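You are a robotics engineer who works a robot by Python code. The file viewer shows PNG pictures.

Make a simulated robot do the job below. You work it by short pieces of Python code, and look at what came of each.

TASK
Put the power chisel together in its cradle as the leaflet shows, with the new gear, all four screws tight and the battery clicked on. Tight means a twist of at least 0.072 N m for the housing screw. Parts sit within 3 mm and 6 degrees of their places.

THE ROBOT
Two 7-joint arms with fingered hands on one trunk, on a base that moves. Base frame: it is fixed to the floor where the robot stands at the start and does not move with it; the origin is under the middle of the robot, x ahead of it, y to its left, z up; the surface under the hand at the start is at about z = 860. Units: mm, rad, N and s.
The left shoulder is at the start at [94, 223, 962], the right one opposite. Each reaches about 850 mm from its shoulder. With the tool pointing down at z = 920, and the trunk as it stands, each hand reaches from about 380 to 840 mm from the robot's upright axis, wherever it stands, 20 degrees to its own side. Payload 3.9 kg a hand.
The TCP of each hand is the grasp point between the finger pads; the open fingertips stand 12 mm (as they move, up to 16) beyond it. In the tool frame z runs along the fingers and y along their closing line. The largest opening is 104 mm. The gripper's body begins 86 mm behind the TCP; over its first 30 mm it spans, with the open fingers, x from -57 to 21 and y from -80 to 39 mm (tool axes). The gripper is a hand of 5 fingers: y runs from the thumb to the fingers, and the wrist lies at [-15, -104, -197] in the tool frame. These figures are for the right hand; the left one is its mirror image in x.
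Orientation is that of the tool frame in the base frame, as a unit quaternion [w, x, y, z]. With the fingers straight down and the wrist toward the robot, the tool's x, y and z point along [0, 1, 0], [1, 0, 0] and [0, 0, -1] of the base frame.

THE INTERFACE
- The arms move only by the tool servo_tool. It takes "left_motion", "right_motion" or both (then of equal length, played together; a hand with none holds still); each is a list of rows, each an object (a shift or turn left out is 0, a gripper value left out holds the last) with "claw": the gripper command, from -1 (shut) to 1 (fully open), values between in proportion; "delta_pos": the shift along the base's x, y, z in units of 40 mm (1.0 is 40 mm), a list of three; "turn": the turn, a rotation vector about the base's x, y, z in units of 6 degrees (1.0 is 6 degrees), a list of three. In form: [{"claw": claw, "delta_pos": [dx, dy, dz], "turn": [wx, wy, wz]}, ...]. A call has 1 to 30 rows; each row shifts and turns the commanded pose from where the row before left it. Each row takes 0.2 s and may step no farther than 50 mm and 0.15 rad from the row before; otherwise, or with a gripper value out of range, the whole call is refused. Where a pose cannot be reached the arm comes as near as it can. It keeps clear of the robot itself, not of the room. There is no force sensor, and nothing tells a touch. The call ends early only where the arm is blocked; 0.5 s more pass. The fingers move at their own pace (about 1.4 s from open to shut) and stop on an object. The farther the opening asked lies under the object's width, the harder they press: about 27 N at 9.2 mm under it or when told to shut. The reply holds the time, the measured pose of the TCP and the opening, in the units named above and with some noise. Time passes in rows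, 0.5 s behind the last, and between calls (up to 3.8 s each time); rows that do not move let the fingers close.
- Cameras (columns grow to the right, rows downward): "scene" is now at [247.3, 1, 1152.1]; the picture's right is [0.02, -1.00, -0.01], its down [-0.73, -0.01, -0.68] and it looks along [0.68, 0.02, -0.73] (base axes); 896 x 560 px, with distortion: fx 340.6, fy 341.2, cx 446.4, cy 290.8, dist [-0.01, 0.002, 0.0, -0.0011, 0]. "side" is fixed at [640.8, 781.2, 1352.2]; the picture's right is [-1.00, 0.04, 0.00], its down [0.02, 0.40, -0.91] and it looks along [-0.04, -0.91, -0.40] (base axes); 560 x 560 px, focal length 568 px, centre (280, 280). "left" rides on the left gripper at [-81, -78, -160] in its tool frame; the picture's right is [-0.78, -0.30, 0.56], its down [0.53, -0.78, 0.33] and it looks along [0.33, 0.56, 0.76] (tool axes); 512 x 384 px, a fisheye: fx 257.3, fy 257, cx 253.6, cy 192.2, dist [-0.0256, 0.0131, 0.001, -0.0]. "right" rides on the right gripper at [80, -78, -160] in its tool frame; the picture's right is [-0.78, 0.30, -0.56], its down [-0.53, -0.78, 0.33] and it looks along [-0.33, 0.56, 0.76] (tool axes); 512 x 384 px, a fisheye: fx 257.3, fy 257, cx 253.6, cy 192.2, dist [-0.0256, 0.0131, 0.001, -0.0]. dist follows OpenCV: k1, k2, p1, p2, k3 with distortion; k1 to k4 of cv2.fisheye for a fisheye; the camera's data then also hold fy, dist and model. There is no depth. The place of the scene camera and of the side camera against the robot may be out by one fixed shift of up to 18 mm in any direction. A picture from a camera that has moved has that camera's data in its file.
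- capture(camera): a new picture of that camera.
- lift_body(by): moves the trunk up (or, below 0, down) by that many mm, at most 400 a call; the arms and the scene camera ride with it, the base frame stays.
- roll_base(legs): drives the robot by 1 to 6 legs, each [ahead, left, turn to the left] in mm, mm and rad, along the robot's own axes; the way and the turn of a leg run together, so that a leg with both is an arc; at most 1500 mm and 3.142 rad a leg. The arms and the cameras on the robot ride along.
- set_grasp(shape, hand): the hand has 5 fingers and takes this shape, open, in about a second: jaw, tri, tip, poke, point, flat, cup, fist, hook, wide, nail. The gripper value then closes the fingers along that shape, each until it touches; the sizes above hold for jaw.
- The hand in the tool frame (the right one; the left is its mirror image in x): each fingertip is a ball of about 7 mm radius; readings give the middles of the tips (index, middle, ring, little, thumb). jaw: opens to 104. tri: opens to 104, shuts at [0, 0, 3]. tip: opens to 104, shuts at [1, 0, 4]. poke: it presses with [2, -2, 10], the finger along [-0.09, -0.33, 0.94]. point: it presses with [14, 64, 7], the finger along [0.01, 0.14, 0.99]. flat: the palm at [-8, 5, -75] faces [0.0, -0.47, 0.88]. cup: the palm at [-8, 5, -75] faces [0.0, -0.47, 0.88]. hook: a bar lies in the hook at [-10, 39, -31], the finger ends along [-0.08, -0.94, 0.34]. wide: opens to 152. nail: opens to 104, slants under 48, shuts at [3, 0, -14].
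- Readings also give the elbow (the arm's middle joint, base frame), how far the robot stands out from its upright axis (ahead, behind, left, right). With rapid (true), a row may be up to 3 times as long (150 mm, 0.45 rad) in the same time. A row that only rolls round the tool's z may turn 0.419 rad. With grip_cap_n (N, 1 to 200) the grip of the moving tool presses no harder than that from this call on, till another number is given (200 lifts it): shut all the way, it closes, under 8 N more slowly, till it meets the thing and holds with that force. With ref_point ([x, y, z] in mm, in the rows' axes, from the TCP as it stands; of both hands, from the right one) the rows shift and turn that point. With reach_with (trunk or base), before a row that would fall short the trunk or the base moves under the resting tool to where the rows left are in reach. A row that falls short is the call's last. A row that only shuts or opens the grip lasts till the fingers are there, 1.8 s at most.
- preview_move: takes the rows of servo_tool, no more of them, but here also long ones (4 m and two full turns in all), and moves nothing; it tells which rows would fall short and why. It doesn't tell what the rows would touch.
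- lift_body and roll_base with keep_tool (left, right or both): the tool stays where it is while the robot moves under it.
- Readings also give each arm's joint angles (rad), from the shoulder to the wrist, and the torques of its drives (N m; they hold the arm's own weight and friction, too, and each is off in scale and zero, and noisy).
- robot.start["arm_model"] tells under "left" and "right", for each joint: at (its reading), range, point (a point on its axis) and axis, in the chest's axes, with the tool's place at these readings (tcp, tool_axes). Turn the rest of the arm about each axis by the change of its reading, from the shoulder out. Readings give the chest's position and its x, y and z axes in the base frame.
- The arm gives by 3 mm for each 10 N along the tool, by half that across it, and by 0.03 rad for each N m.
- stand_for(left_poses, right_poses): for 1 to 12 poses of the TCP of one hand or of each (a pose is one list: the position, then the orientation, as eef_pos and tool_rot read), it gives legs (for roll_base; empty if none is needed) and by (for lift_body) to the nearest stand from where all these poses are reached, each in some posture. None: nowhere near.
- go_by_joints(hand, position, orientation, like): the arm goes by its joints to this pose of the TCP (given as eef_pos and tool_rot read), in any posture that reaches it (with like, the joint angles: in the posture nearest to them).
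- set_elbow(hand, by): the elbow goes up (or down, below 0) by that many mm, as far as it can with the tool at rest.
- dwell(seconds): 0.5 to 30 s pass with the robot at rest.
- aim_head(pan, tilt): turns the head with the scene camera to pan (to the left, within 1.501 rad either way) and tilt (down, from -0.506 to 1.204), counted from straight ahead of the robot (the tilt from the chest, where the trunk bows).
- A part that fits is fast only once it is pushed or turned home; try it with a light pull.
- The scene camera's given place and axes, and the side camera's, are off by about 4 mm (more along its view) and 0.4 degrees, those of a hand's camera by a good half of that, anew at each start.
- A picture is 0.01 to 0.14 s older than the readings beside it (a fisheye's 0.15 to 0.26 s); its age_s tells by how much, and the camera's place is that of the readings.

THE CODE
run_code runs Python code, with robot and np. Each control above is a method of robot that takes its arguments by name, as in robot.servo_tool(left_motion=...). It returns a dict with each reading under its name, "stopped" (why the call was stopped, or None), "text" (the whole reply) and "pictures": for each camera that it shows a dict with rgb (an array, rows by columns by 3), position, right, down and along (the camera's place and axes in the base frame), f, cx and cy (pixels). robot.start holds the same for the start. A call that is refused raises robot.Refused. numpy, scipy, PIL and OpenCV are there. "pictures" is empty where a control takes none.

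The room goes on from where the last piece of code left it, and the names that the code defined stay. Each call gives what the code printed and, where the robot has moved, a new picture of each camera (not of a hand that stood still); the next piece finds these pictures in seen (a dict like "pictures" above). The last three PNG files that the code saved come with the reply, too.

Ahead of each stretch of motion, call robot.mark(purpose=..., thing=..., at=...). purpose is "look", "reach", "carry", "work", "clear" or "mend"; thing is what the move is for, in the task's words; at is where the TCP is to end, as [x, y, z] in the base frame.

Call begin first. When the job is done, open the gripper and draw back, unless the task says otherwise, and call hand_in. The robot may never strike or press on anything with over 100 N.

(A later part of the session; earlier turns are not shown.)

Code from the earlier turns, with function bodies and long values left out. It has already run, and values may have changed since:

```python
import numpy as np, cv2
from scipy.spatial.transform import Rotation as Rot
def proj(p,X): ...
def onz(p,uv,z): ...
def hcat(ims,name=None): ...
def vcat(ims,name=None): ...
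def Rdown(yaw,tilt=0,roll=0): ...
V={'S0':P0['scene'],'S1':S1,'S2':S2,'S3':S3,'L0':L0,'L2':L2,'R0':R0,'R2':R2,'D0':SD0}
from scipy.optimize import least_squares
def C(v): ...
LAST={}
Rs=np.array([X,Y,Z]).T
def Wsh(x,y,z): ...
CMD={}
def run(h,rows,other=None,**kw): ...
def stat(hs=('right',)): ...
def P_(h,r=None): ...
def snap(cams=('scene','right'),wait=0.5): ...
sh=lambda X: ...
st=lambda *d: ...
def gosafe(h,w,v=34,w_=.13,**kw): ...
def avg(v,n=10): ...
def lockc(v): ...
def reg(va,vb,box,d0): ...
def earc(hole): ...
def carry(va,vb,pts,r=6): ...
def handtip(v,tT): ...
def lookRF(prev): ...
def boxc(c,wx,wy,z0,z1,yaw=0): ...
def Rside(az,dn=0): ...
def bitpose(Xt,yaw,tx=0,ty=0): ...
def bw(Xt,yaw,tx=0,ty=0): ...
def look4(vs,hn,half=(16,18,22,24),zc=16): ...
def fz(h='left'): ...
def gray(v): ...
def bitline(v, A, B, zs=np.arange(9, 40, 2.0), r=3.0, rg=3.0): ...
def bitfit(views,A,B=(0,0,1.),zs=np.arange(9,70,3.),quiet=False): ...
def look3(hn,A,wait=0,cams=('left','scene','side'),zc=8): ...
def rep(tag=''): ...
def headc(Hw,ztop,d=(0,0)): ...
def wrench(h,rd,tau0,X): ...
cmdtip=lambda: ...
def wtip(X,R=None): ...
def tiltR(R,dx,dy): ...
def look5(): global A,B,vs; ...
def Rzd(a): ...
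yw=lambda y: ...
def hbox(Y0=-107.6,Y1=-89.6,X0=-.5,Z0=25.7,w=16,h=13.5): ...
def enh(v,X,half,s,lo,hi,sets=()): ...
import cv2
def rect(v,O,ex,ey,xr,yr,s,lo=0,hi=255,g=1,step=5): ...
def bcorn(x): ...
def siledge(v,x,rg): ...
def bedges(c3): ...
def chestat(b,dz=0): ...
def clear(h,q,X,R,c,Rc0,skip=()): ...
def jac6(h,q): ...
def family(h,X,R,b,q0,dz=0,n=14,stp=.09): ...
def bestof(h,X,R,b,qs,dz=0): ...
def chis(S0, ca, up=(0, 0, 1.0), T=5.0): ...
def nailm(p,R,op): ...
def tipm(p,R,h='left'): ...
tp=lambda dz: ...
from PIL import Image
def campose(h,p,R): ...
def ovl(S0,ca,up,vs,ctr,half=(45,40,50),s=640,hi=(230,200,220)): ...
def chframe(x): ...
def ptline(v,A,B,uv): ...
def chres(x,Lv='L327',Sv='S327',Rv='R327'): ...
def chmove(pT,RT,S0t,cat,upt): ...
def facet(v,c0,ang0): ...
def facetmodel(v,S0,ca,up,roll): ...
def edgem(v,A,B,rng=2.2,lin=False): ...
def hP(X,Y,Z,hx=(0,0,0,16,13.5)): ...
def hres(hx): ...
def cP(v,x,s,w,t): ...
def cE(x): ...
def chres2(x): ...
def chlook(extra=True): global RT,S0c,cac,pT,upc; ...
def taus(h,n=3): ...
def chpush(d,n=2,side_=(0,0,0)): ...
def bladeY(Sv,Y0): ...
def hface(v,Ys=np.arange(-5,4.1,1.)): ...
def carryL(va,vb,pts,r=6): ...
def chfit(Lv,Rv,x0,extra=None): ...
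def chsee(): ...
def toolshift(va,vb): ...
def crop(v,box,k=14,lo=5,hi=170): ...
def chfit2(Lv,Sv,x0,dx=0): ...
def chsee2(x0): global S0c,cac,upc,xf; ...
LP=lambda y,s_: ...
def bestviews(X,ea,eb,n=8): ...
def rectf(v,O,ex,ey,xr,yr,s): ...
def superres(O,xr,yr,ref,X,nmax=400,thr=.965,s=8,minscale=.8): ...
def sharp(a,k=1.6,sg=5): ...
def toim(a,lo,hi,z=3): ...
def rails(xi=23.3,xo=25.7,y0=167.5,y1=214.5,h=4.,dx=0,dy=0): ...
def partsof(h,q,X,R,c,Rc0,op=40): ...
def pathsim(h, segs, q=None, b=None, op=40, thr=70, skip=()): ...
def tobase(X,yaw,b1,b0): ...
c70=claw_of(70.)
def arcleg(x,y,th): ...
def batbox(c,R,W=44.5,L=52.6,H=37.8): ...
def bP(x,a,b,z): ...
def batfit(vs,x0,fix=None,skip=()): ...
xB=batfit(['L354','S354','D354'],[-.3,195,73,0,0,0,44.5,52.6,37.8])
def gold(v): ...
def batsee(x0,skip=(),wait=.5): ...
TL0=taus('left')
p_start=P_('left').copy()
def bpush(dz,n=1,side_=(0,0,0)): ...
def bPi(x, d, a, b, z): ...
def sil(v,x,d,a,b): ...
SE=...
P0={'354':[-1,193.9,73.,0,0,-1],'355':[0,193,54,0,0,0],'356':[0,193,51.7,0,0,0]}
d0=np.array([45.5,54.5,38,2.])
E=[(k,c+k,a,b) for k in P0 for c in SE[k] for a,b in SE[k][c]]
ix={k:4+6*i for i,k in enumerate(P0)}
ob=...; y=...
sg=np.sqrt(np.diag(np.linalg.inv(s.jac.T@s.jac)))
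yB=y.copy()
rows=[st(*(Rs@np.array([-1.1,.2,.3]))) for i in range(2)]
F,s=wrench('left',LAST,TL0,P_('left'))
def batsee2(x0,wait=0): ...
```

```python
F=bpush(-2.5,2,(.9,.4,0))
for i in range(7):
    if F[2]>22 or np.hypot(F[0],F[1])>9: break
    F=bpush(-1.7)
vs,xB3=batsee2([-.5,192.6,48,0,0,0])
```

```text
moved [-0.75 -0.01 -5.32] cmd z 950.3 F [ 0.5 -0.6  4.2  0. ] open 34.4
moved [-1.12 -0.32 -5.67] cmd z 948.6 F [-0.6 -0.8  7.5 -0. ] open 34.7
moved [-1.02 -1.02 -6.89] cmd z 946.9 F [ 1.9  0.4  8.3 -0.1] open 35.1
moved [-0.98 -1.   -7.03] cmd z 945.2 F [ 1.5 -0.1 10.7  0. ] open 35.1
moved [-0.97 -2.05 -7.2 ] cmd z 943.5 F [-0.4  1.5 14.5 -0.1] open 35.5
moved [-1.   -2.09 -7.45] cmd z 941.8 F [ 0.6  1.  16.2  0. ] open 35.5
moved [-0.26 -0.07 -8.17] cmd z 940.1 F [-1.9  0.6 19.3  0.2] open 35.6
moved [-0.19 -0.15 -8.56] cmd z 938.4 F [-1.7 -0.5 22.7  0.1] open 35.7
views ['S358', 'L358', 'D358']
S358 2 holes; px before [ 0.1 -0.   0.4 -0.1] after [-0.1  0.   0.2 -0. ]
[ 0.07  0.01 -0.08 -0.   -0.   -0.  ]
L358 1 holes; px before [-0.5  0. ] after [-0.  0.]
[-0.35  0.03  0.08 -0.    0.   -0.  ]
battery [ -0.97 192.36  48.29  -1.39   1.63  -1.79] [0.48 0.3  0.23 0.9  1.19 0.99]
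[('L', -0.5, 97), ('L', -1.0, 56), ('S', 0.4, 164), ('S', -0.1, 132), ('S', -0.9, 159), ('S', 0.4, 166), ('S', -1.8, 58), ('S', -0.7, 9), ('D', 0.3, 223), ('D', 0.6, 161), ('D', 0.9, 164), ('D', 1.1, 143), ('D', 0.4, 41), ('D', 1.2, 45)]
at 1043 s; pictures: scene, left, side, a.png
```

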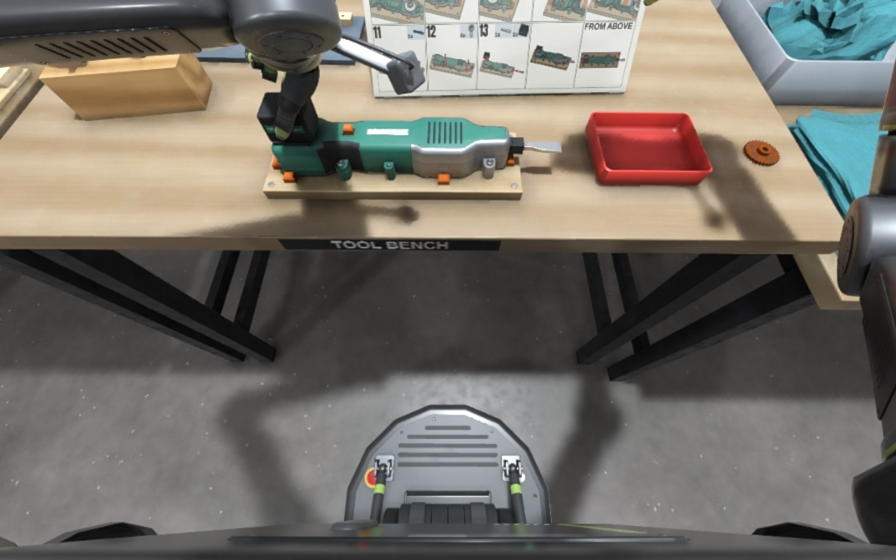

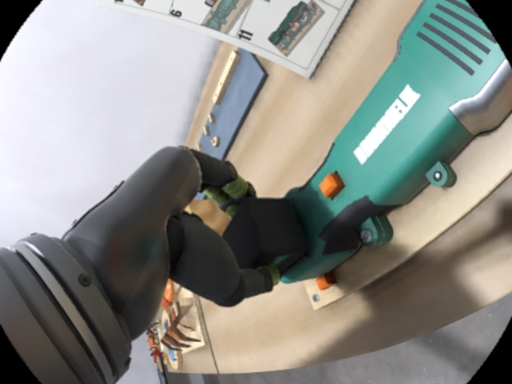

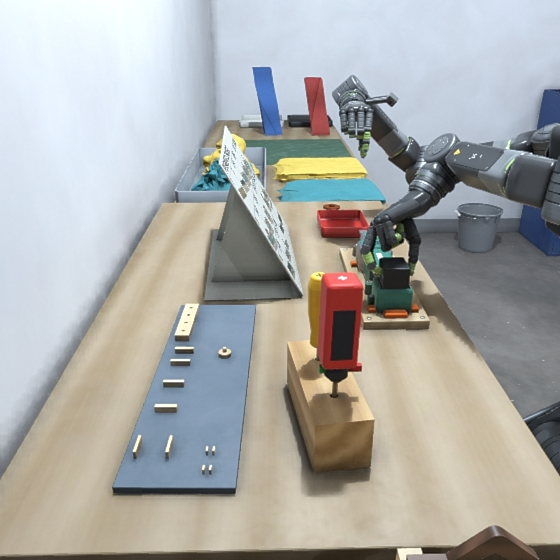

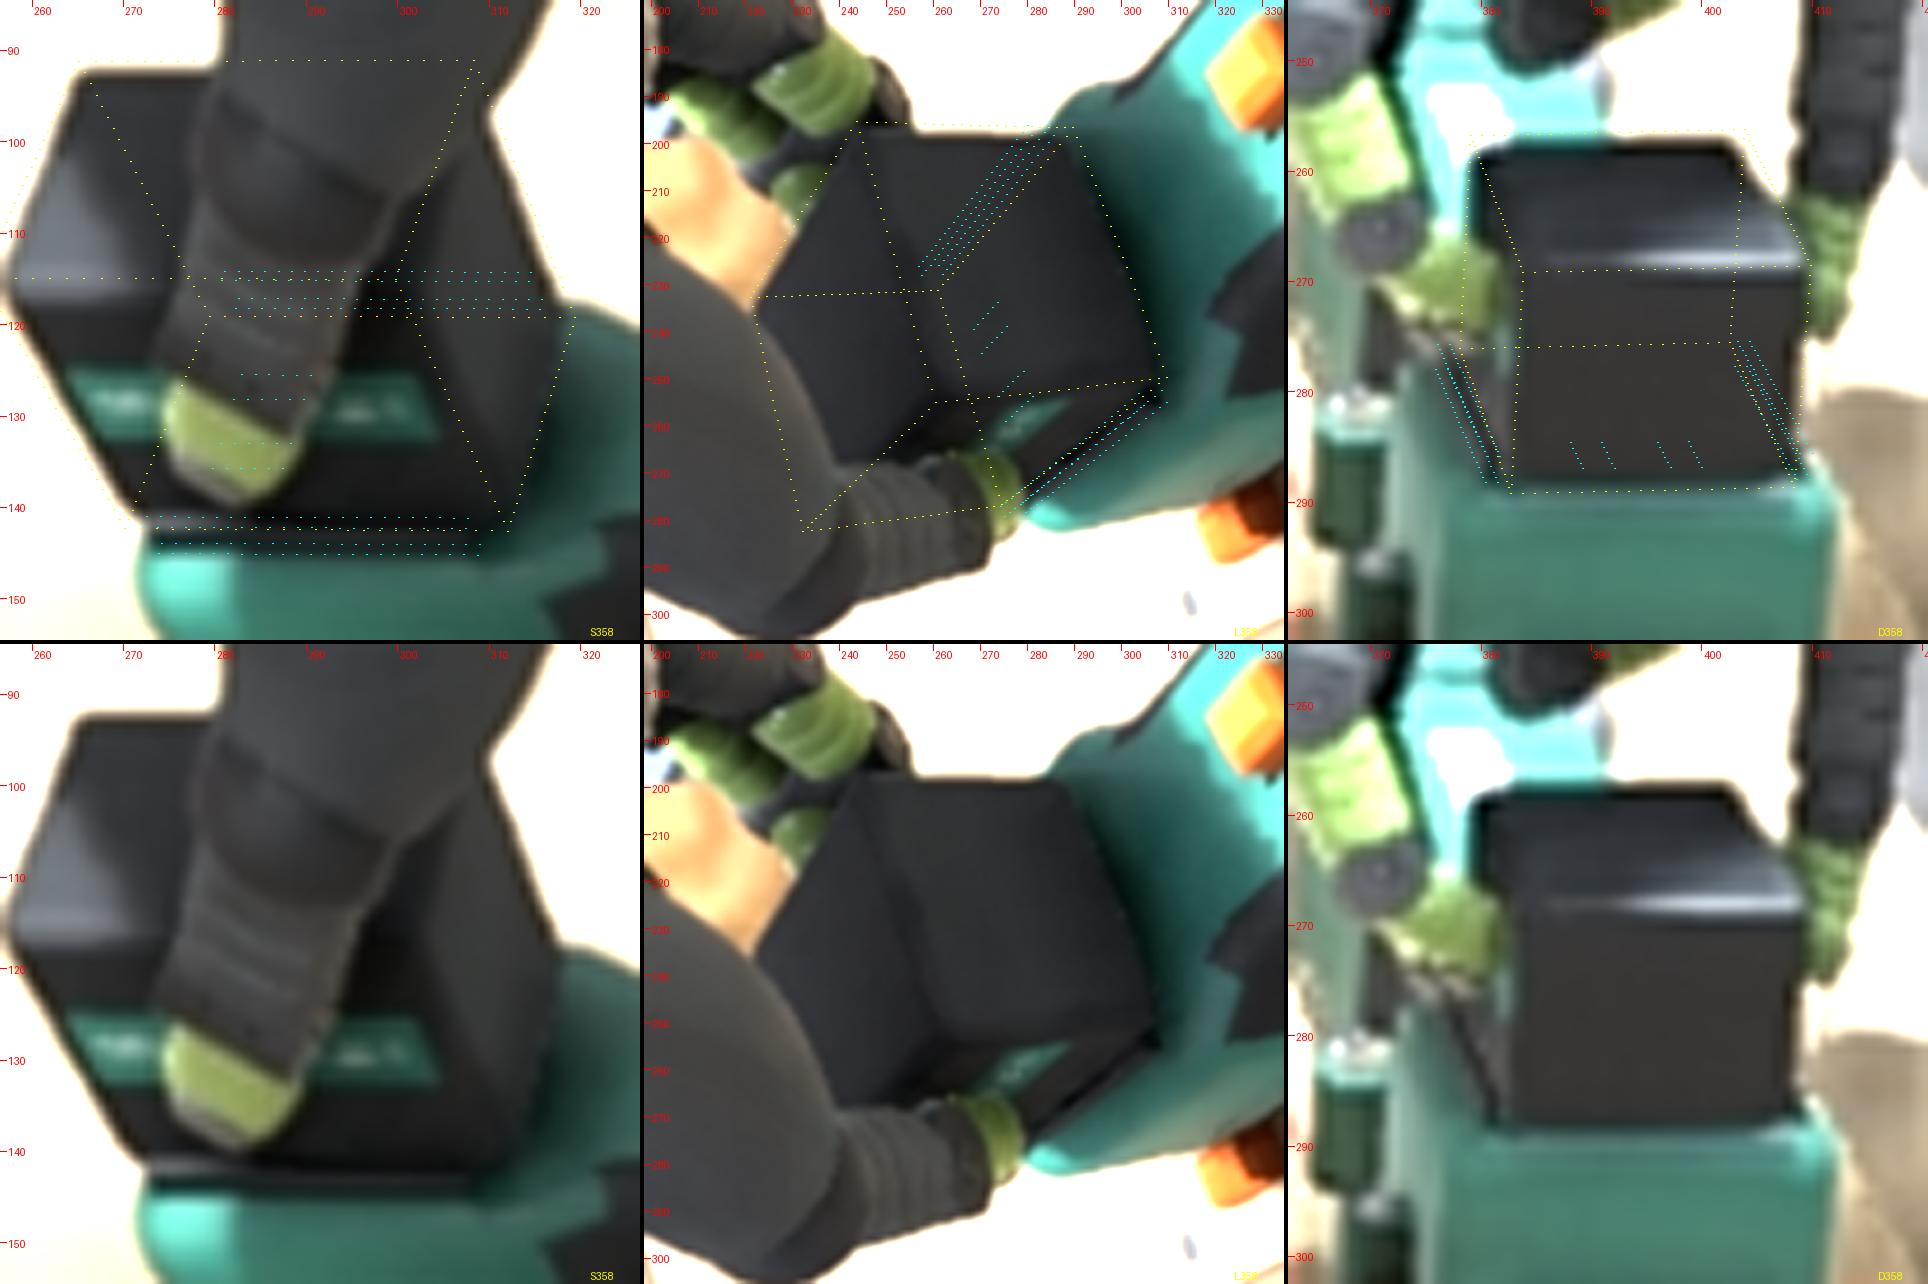

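```python
F=bpush(11,4)
for i in range(6):
    if F[2]<-3.2: break
    F=bpush(1.5)
vs,xB4=batsee2([-.8,192.4,48.3,0,0,-1])
def regs(va,vb,pts):
    out=[]
    for nm,X in pts:
        ua=proj(C(va),X); ub=proj(C(vb),X); d,e=reg(va,vb,(ua[0]-4,ua[1]-4,ua[0]+4,ua[1]+4),ub-ua); out.append((nm,(ua+d[:2]-ub).round(2).tolist()))
    print(out)
regs('S358',vs[0],[('bat top corner',Wsh(21,219,86)),('shell rear',Wsh(-30,217,40)),('ear',Wsh(-32,134.7,28)),('switch',Wsh(0,123,55))])
regs('D358',vs[2],[('bat top corner',Wsh(-22,166,86)),('shell rear',Wsh(-30,217,42)),('shell rear2',Wsh(30,217,20))])
```

```text
moved [-1.58 -0.94 -6.8 ] cmd z 949.4 F [ 1.5 -1.1  1.8 -0. ] open 35.0
moved [-1.43 -0.73 -6.61] cmd z 950.9 F [ 1.4 -1.6 -0.   0.1] open 34.7
moved [-1.19  0.69 -6.03] cmd z 952.4 F [ 3.7 -0.2 -3.   0. ] open 34.4
moved [-1.24  0.74 -5.95] cmd z 953.9 F [ 4.5 -0.6 -4.2  0.2] open 34.3
views ['S359', 'L359', 'D359']
S359 2 holes; px before [-0.1 -0.1  0.1 -0.1] after [-0.  -0.   0.1  0. ]
[ 0.01 -0.01 -0.04 -0.    0.   -0.  ]
L359 1 holes; px before [-0.4 -0.6] after [-0. -0.]
[-0.27 -0.36  0.23 -0.    0.   -0.  ]
battery [ -0.22 192.45  48.32  -1.48  -0.16  -0.07] [0.4  0.3  0.21 0.73 1.05 0.81]
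[('L', -0.4, 116), ('L', -0.1, 57), ('S', 0.0, 162), ('S', -0.4, 148), ('S', -2.4, 159), ('S', 0.9, 161), ('S', 2.1, 52), ('S', -0.9, 5), ('D', 0.5, 223), ('D', -0.2, 159), ('D', 0.6, 162), ('D', -0.0, 141), ('D', 0.3, 51), ('D', 0.1, 52)]
[('bat top corner', [-0.01, -0.33]), ('shell rear', [-0.19, -0.26]), ('ear', [-0.07, -0.16]), ('switch', [-0.26, -0.07])]
[('bat top corner', [0.02, 0.01]), ('shell rear', [-0.01, -0.01]), ('shell rear2', [0.0, 0.03])]
at 1046 s; pictures: scene, side, a.png
```

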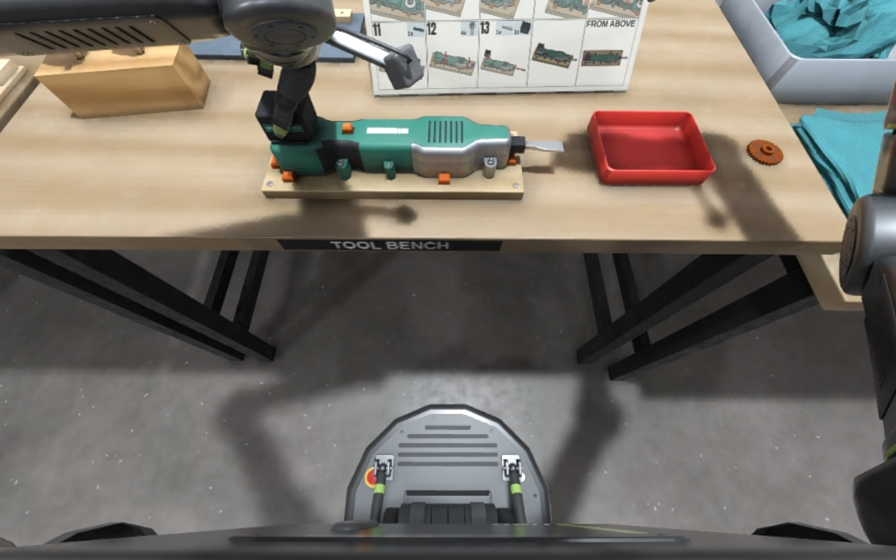

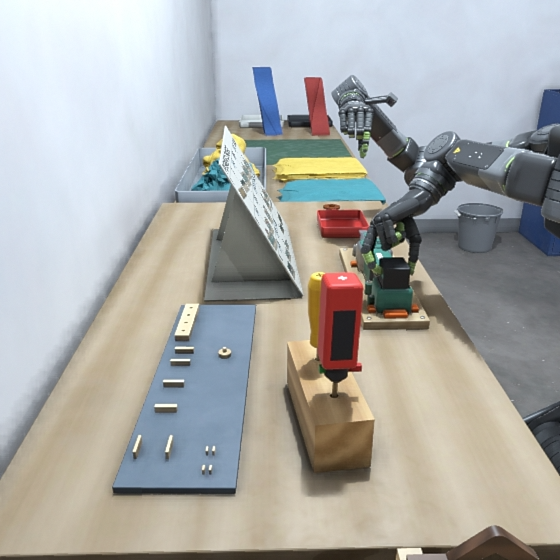

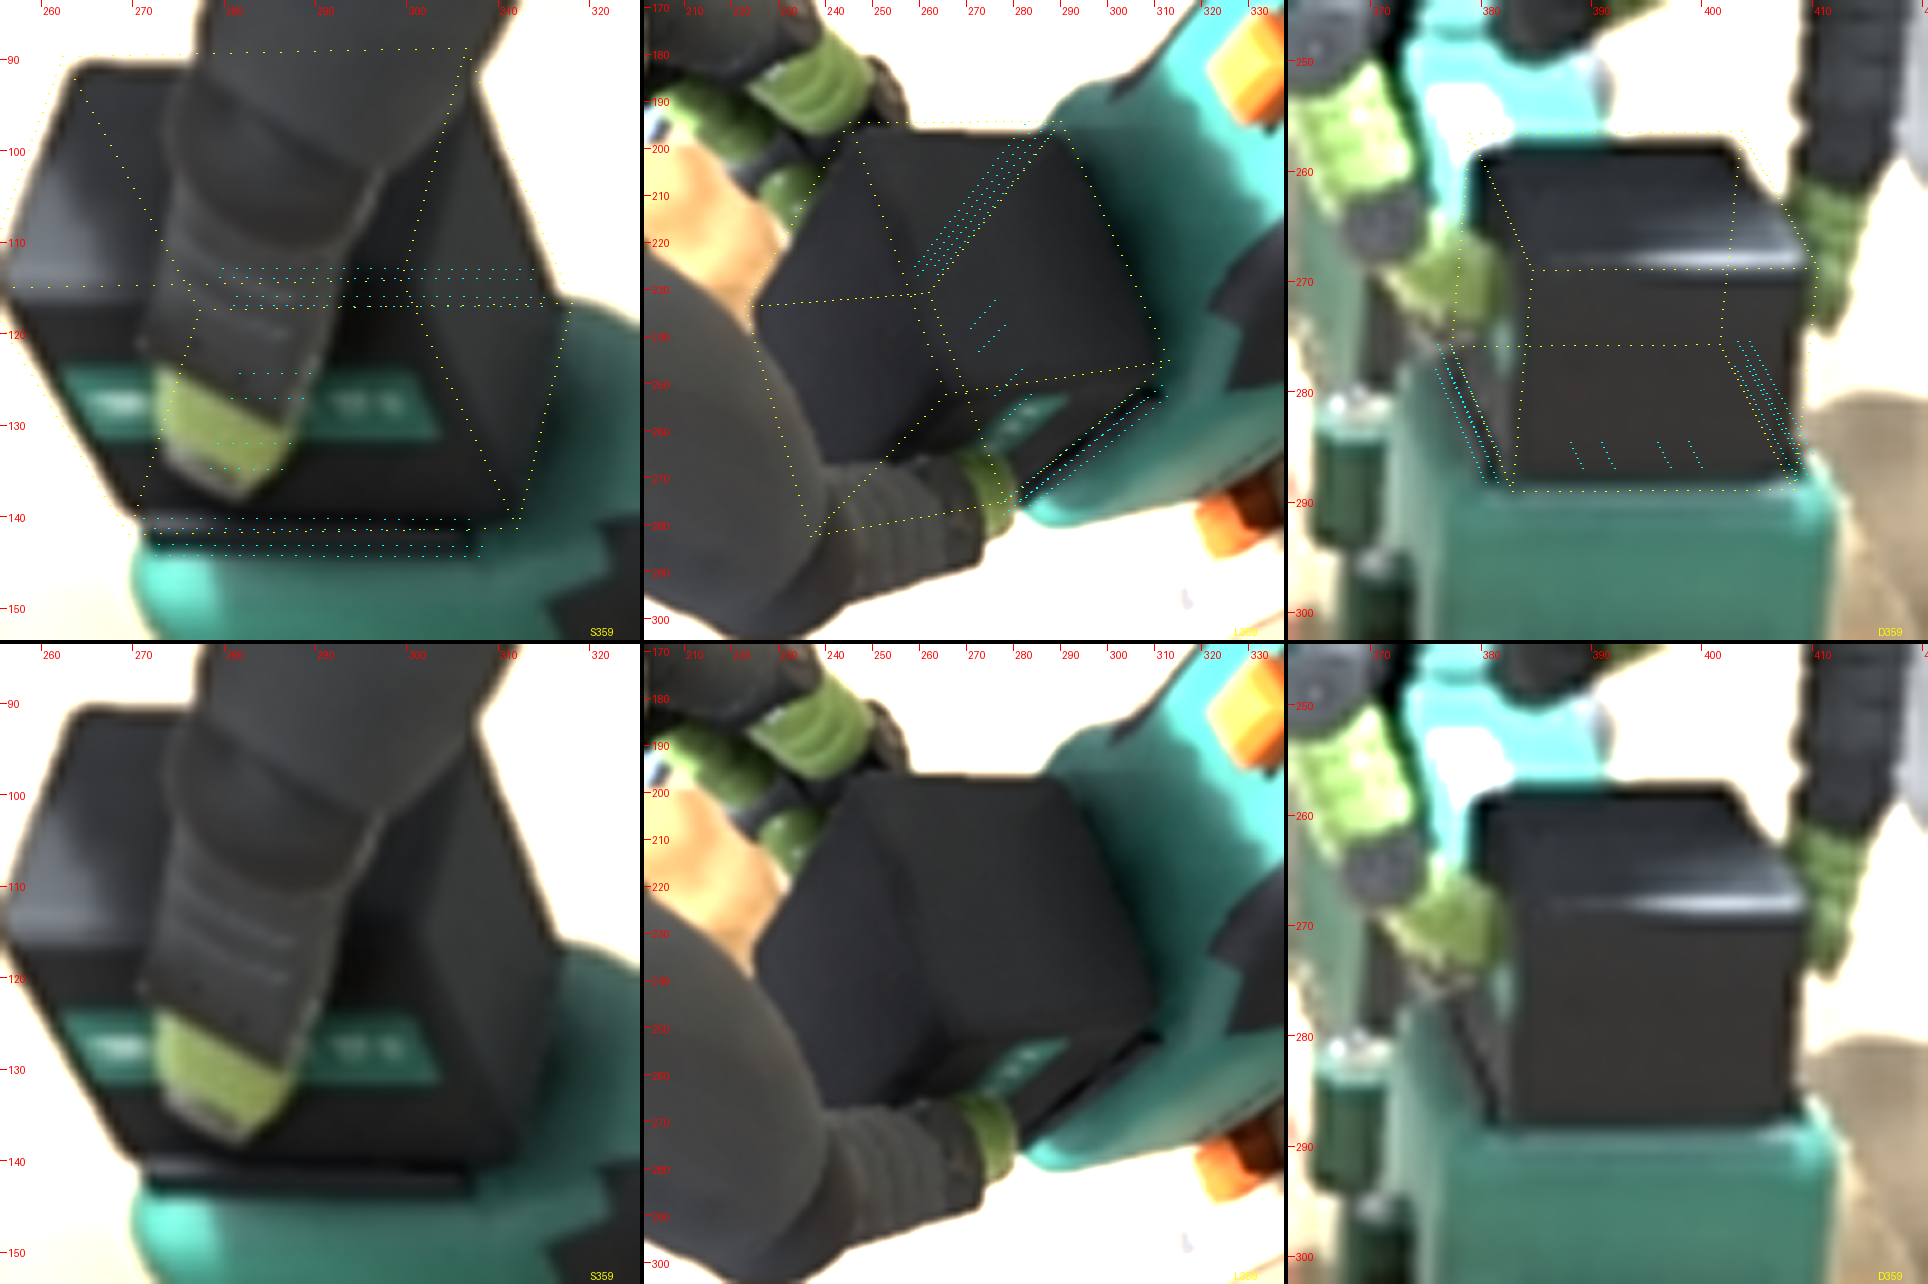

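```python
robot.mark(purpose='clear',thing='battery',at=[300,-20,1075])
run('left',[st(1.2,0,-3.0),{'claw':c70}]); print(LAST['left_opening'])
p0_=CMD['left'][0].copy()
wF=[(p0_+[0,-6,45],CMD['left'][1],1.0),(np.array([375.,-95,1045]),Rdown(-8,0,22),None),(np.array([300.,-20,1075]),Rdown(-18,0,12),None)]
pathsim('left',[('arm',wF)],op=52)
gosafe('left',wF,v=30,w_=.1); stat(['left'])
vs=snap(['scene','left','side','right'],0.5)
for v in vs: avg(v,16)
lockc(vs[0]); lockc(vs[3]); lockc(vs[1])
Sv=vs[0]
regs('S352',Sv,[('grille',Wsh(-15,-25,47.3)),('ear F',Wsh(-28,-62.5,28)),('ear R',Wsh(-32,134.7,28)),('switch',Wsh(0,123,55)),('blade',Wsh(-2,-158,24)),('hammer',Wsh(0,-107,33))])
regs('D359',vs[2],[('bat top corner',Wsh(-22,166,86)),('shell rear',Wsh(-30,217,42)),('shell rear2',Wsh(30,217,20))])
a=V[Sv]['f32'][70:215,240:590]; Image.fromarray(np.clip(cv2.resize(a,None,fx=5.4,fy=5.4,interpolation=cv2.INTER_CUBIC),0,255).astype(np.uint8)).save('/tmp/a.png')
hcat([enh(vs[2],Wsh(0,150,40),110,640,0,220),enh(vs[1],Wsh(0,170,50),90,640,0,220),enh(vs[3],Wsh(0,-100,30),80,640,0,220)]).save('/tmp/b.png')
```

```text
70.7
arm 6 err 0.000 margin (0.21, 6, 0) {'tool': (47, 'tips', 0)} 
     end [ 300.  -20. 1075.] [-18.   0.  12.] q [ 2.19  1.28 -1.37  2.17  1.55 -1.6   0.52] elbow [  42.  210. 1131.] wrist [ 192.  -13. 1271.] lowest elbow 1131
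rows 10 err [-0.45  4.93  1.18] [ 0.07 -0.07  0.21] meas-cmd [-0.45  4.93  1.18] [ 0.07 -0.07  0.21]
left t 1050.7 [ 299.55  -15.07 1076.18] ypr [-17.79  -0.04  12.09] open 98.2 q [ 2.14  1.29 -1.32  2.18  1.54 -1.61  0.51] m-c [-0.45  4.93  1.18]
views ['S360', 'L360', 'D360', 'R360']
S360 2 holes; px before [-0.   0.1  0.2 -0.2] after [-0.1  0.1  0.1 -0.1]
[ 0.04 -0.   -0.08 -0.   -0.    0.  ]
R360 2 holes; px before [0.1 0.4 0.3 0.4] after [-0.  -0.   0.   0.1]
[ 0.2   0.21 -0.21  0.   -0.    0.  ]
L360 2 holes; px before [-0.1 -0.6  0.2 -0.5] after [-0. -0.  0. -0.]
[-0.2  -0.32 -0.28 -0.   -0.   -0.  ]
[('grille', [0.09, 0.21]), ('ear F', [-0.06, -0.07]), ('ear R', [-0.01, -0.07]), ('switch', [0.19, 0.03]), ('blade', [0.39, -0.55]), ('hammer', [0.19, -0.3])]
[('bat top corner', [0.19, -0.2]), ('shell rear', [0.08, -0.43]), ('shell rear2', [0.21, -1.0])]
at 1051 s; pictures: scene, left, side, a.png, b.png
```

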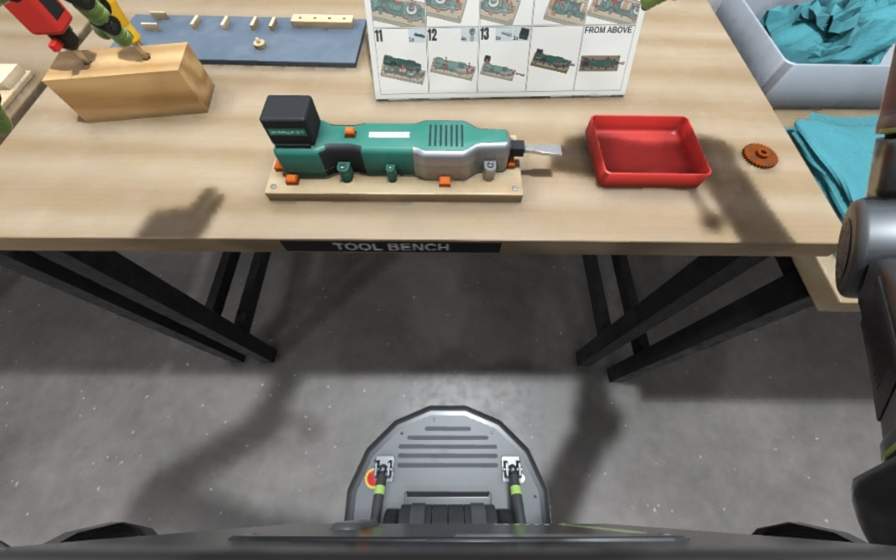

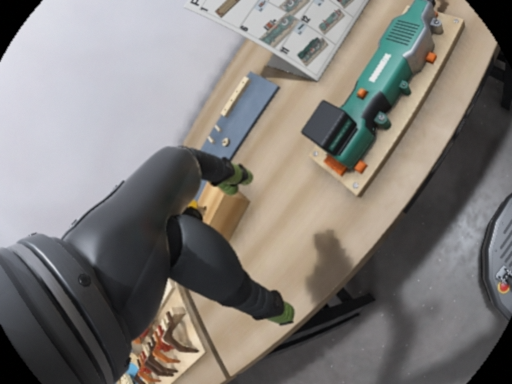

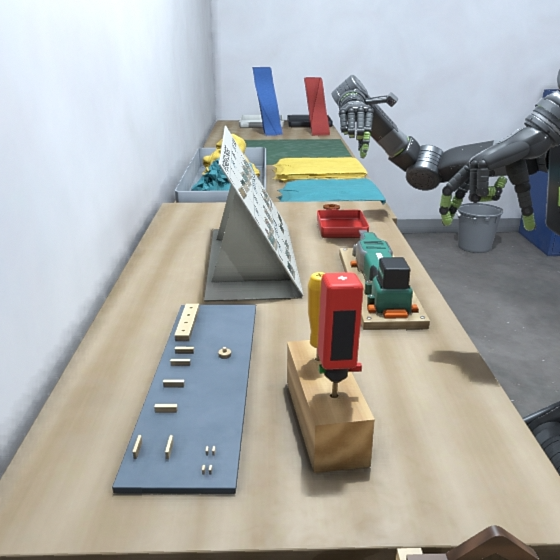

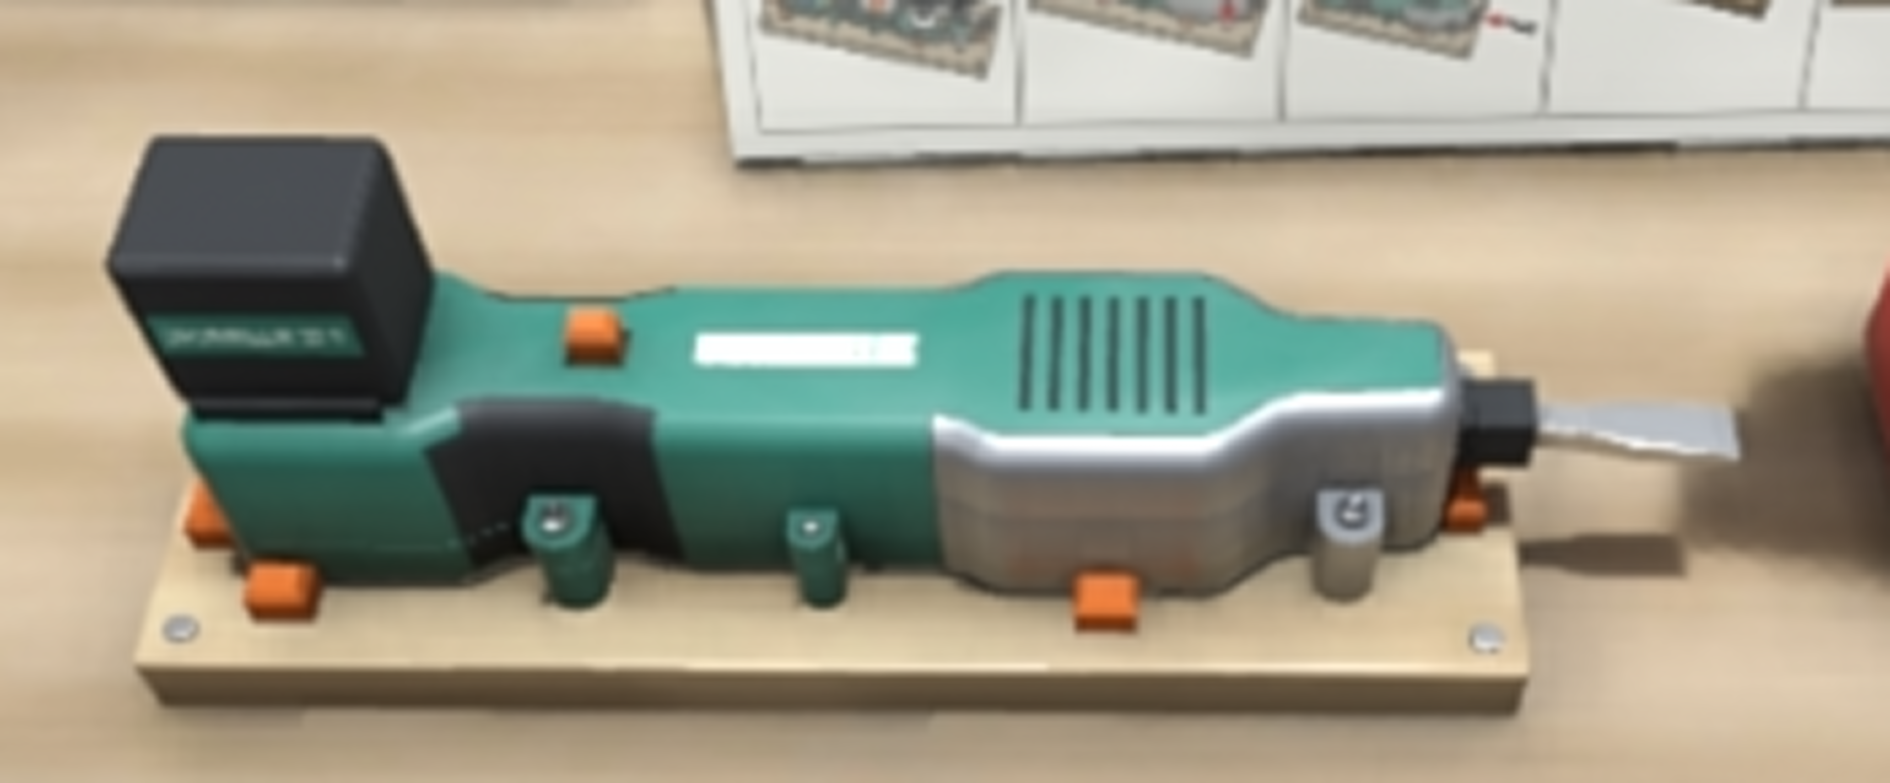

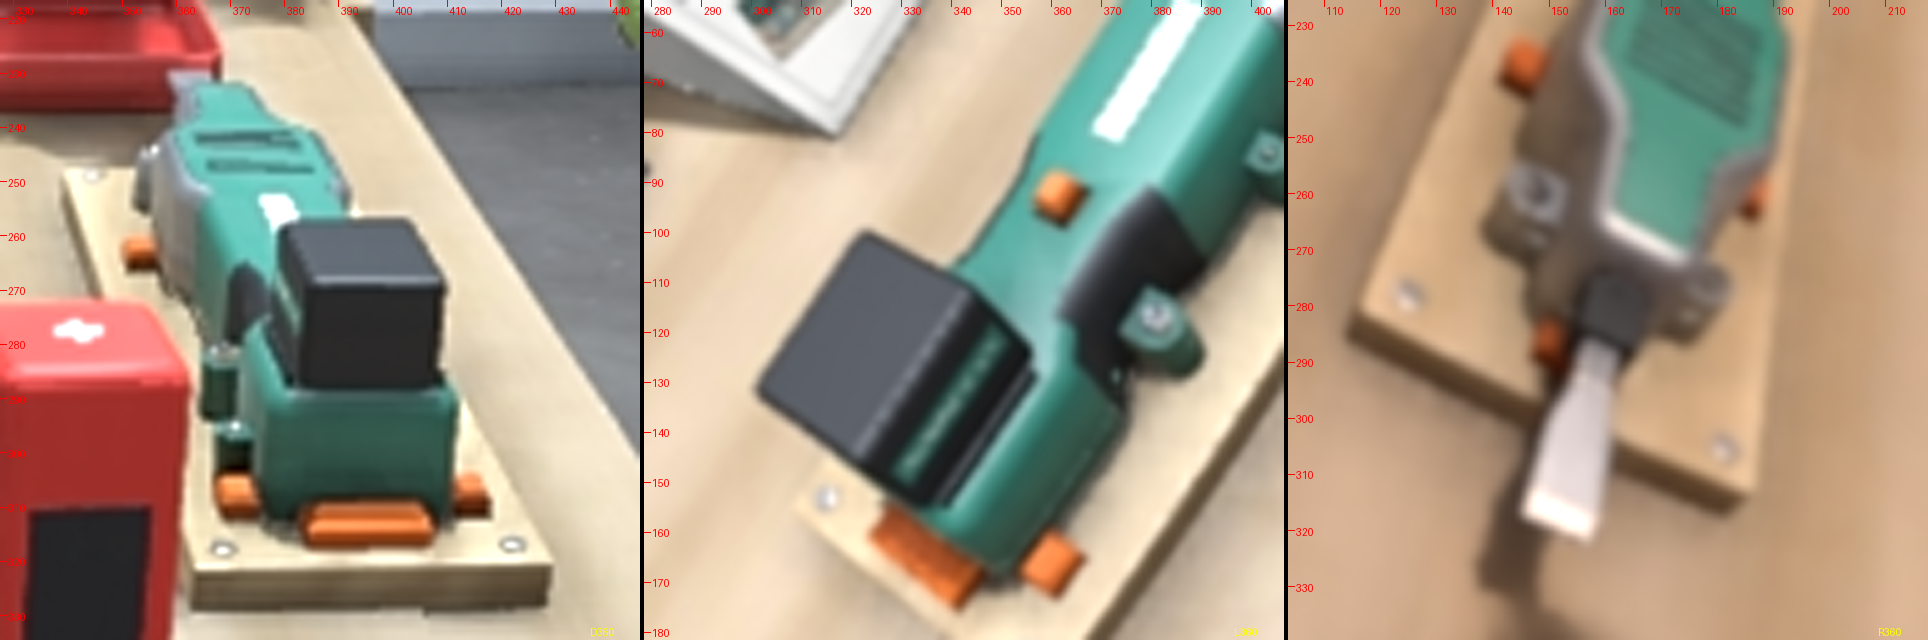

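```python
regs('D353','D360',[('shell rear corner',Wsh(-30,217,40)),('shell rear low',Wsh(30,217,12)),('ear',Wsh(32,134.7,28)),('nose',Wsh(0,-88,47)),('post',Wsh(0,228,8))])
lockc('R353')
regs('R353','R360',[('blade tip',Wsh(-2,-157,24)),('hammer',Wsh(0,-107,27)),('ear',Wsh(-28,-62.5,28)),('nose',Wsh(0,-86,47))])
for v in ('S346','S347','S352','S360'):
    e=edgem(v,Wsh(-7,-159.8,23.7),Wsh(3,-159.8,23.7),1.2); print(v,sh(onz(C(v),e[0],878+23.7)).round(2),e[1:])
for a,b in (('S360','R360'),('S352','R353')):
    pass
S0c=Wsh(-1.28,-91.9,26.43); _,cac,sdc,upc=chframe([0,0,0,-.7,1.64,0]); cac=Rs@cac; upc=Rs@upc
sets=[((255,255,0),chis(S0c,cac,upc,5.3)),((0,255,255),hbox(Z0=26.4,w=16.4))]
hcat([enh('S352',Wsh(0,-130,26),45,470,5,230,sets),enh('S360',Wsh(0,-130,26),45,470,5,230,sets),enh('R353',Wsh(0,-130,26),45,470,5,200,sets),enh('R360',Wsh(0,-130,26),45,470,5,200,sets)]).save('/tmp/a.png')
d0_=robot.start['pictures']['side']['rgb']
hcat([Image.fromarray(x[120:540,90:460]).resize((925,1050),Image.LANCZOS) for x in (d0_,V['D360']['rgb'])]).save('/tmp/b.png')
print(LAST['right_opening'],LAST['right_eef_pos'],LAST['left_opening'])
```

```text
[('shell rear corner', [0.1, 0.04]), ('shell rear low', [0.0, 0.06]), ('ear', [0.05, 0.18]), ('nose', [0.03, -0.08]), ('post', [0.14, 0.22])]
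R353 2 holes; px before [0.2 0.4 0.1 0.1] after [ 0.   0.1 -0.  -0.1]
[0.05 0.33 0.2  0.   0.   0.  ]
[('blade tip', [0.13, -0.07]), ('hammer', [0.04, -0.14]), ('ear', [0.14, 0.21]), ('nose', [-0.28, -0.15])]
S346 [  -2.04 -159.68   23.7 ] (-0.1, 62)
S347 [  -2.11 -158.88   23.7 ] (-0.8, 18)
S352 [  -2.06 -159.66   23.7 ] (-0.1, 107)
S360 [  -1.91 -160.22   23.7 ] (0.3, 104)
14.8 [401.9, -498.8, 1086.8] 98.2
at 1051 s; pictures: a.png, b.png
```

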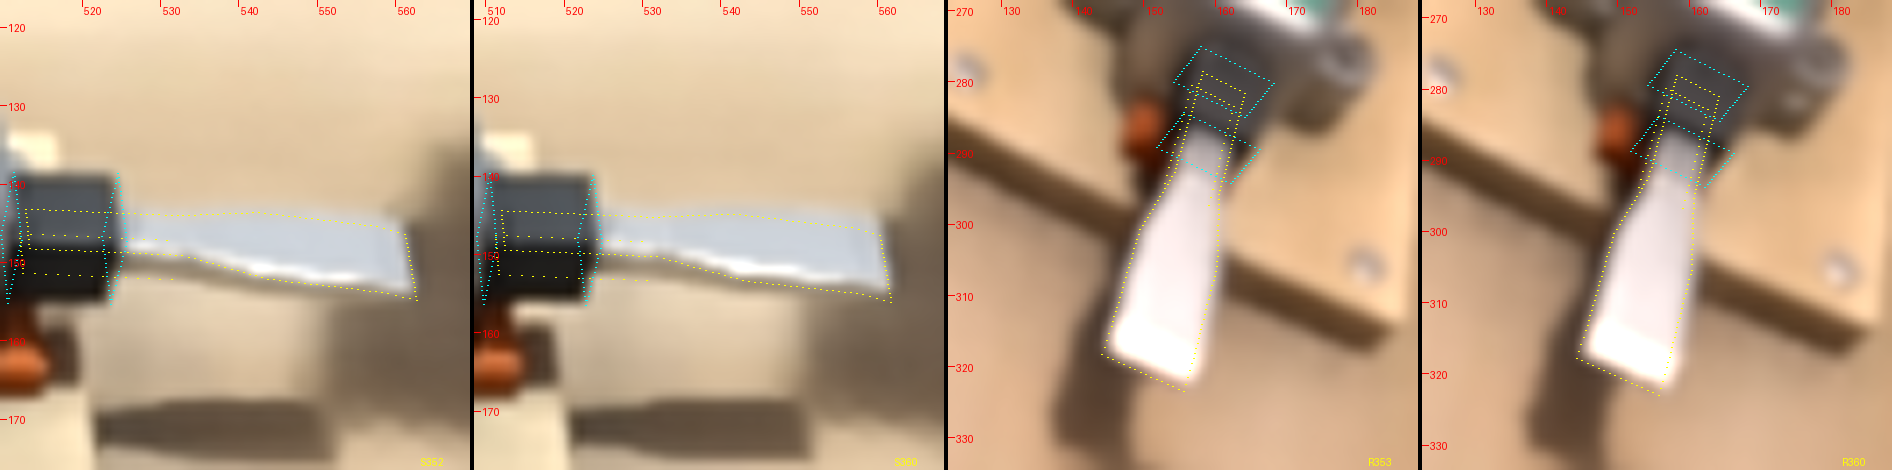

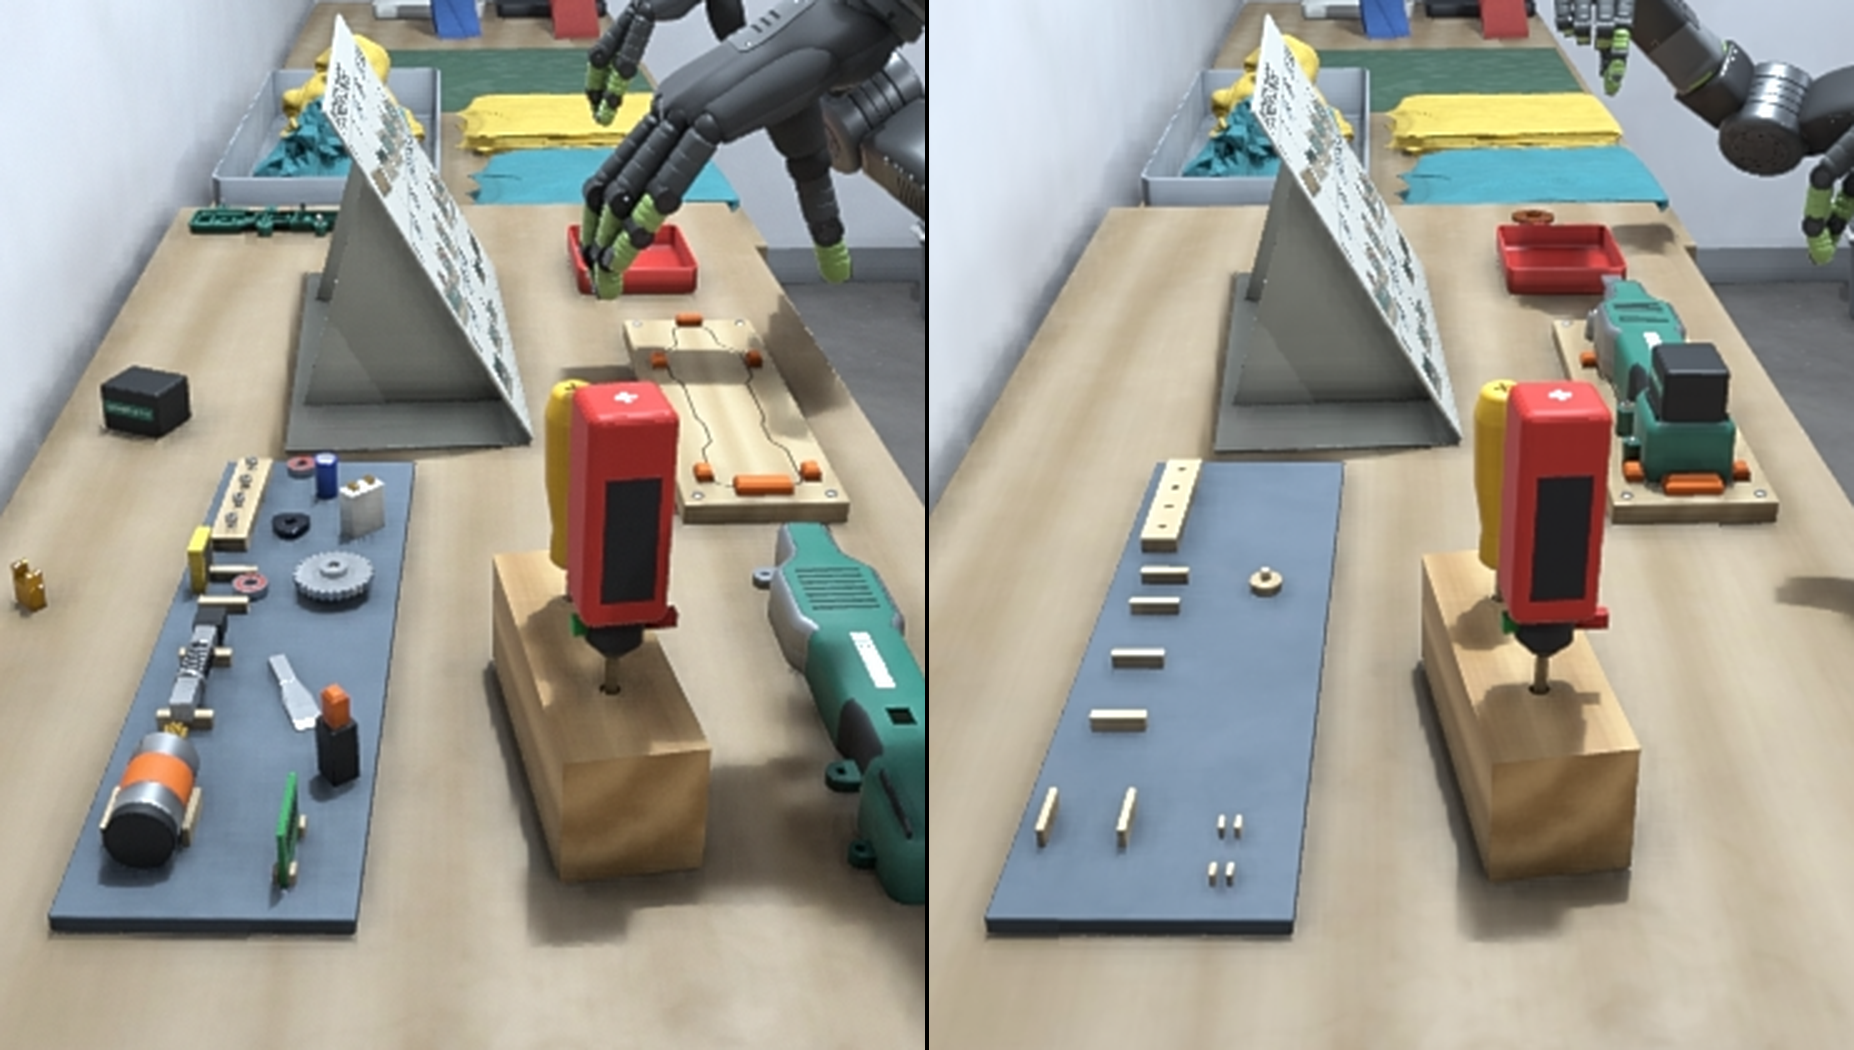

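```python
robot.mark(purpose='clear',thing='power chisel',at=[402,-499,1087])
run('right',[{'claw':1.0}]); print(LAST['right_opening'],LAST['left_opening'],LAST['stopped'])
```

```text
92.0 98.2 None
at 1057 s; pictures: scene, right, side
```

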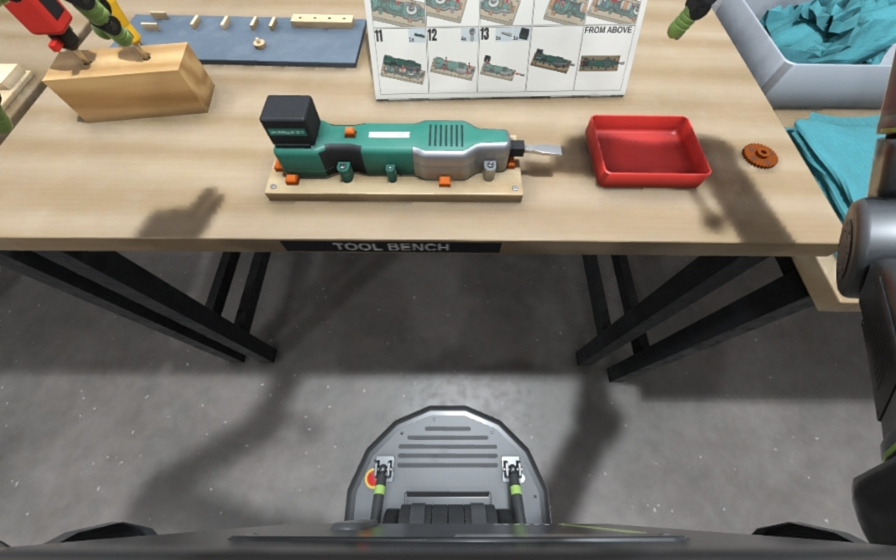

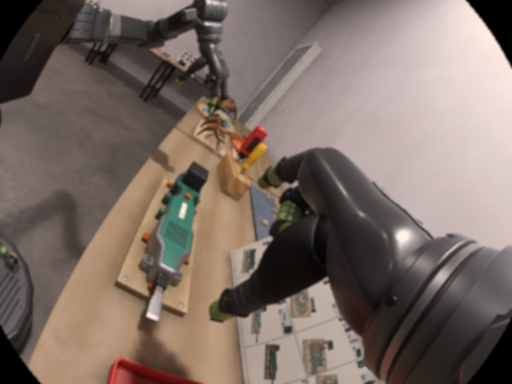

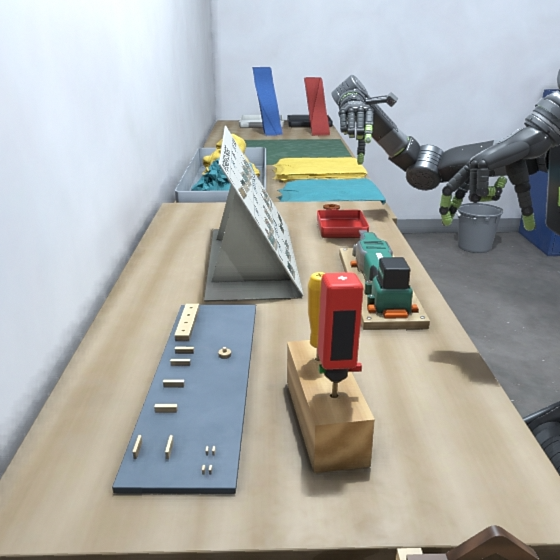

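Request:
hand_in()

```text
Handed in.
```

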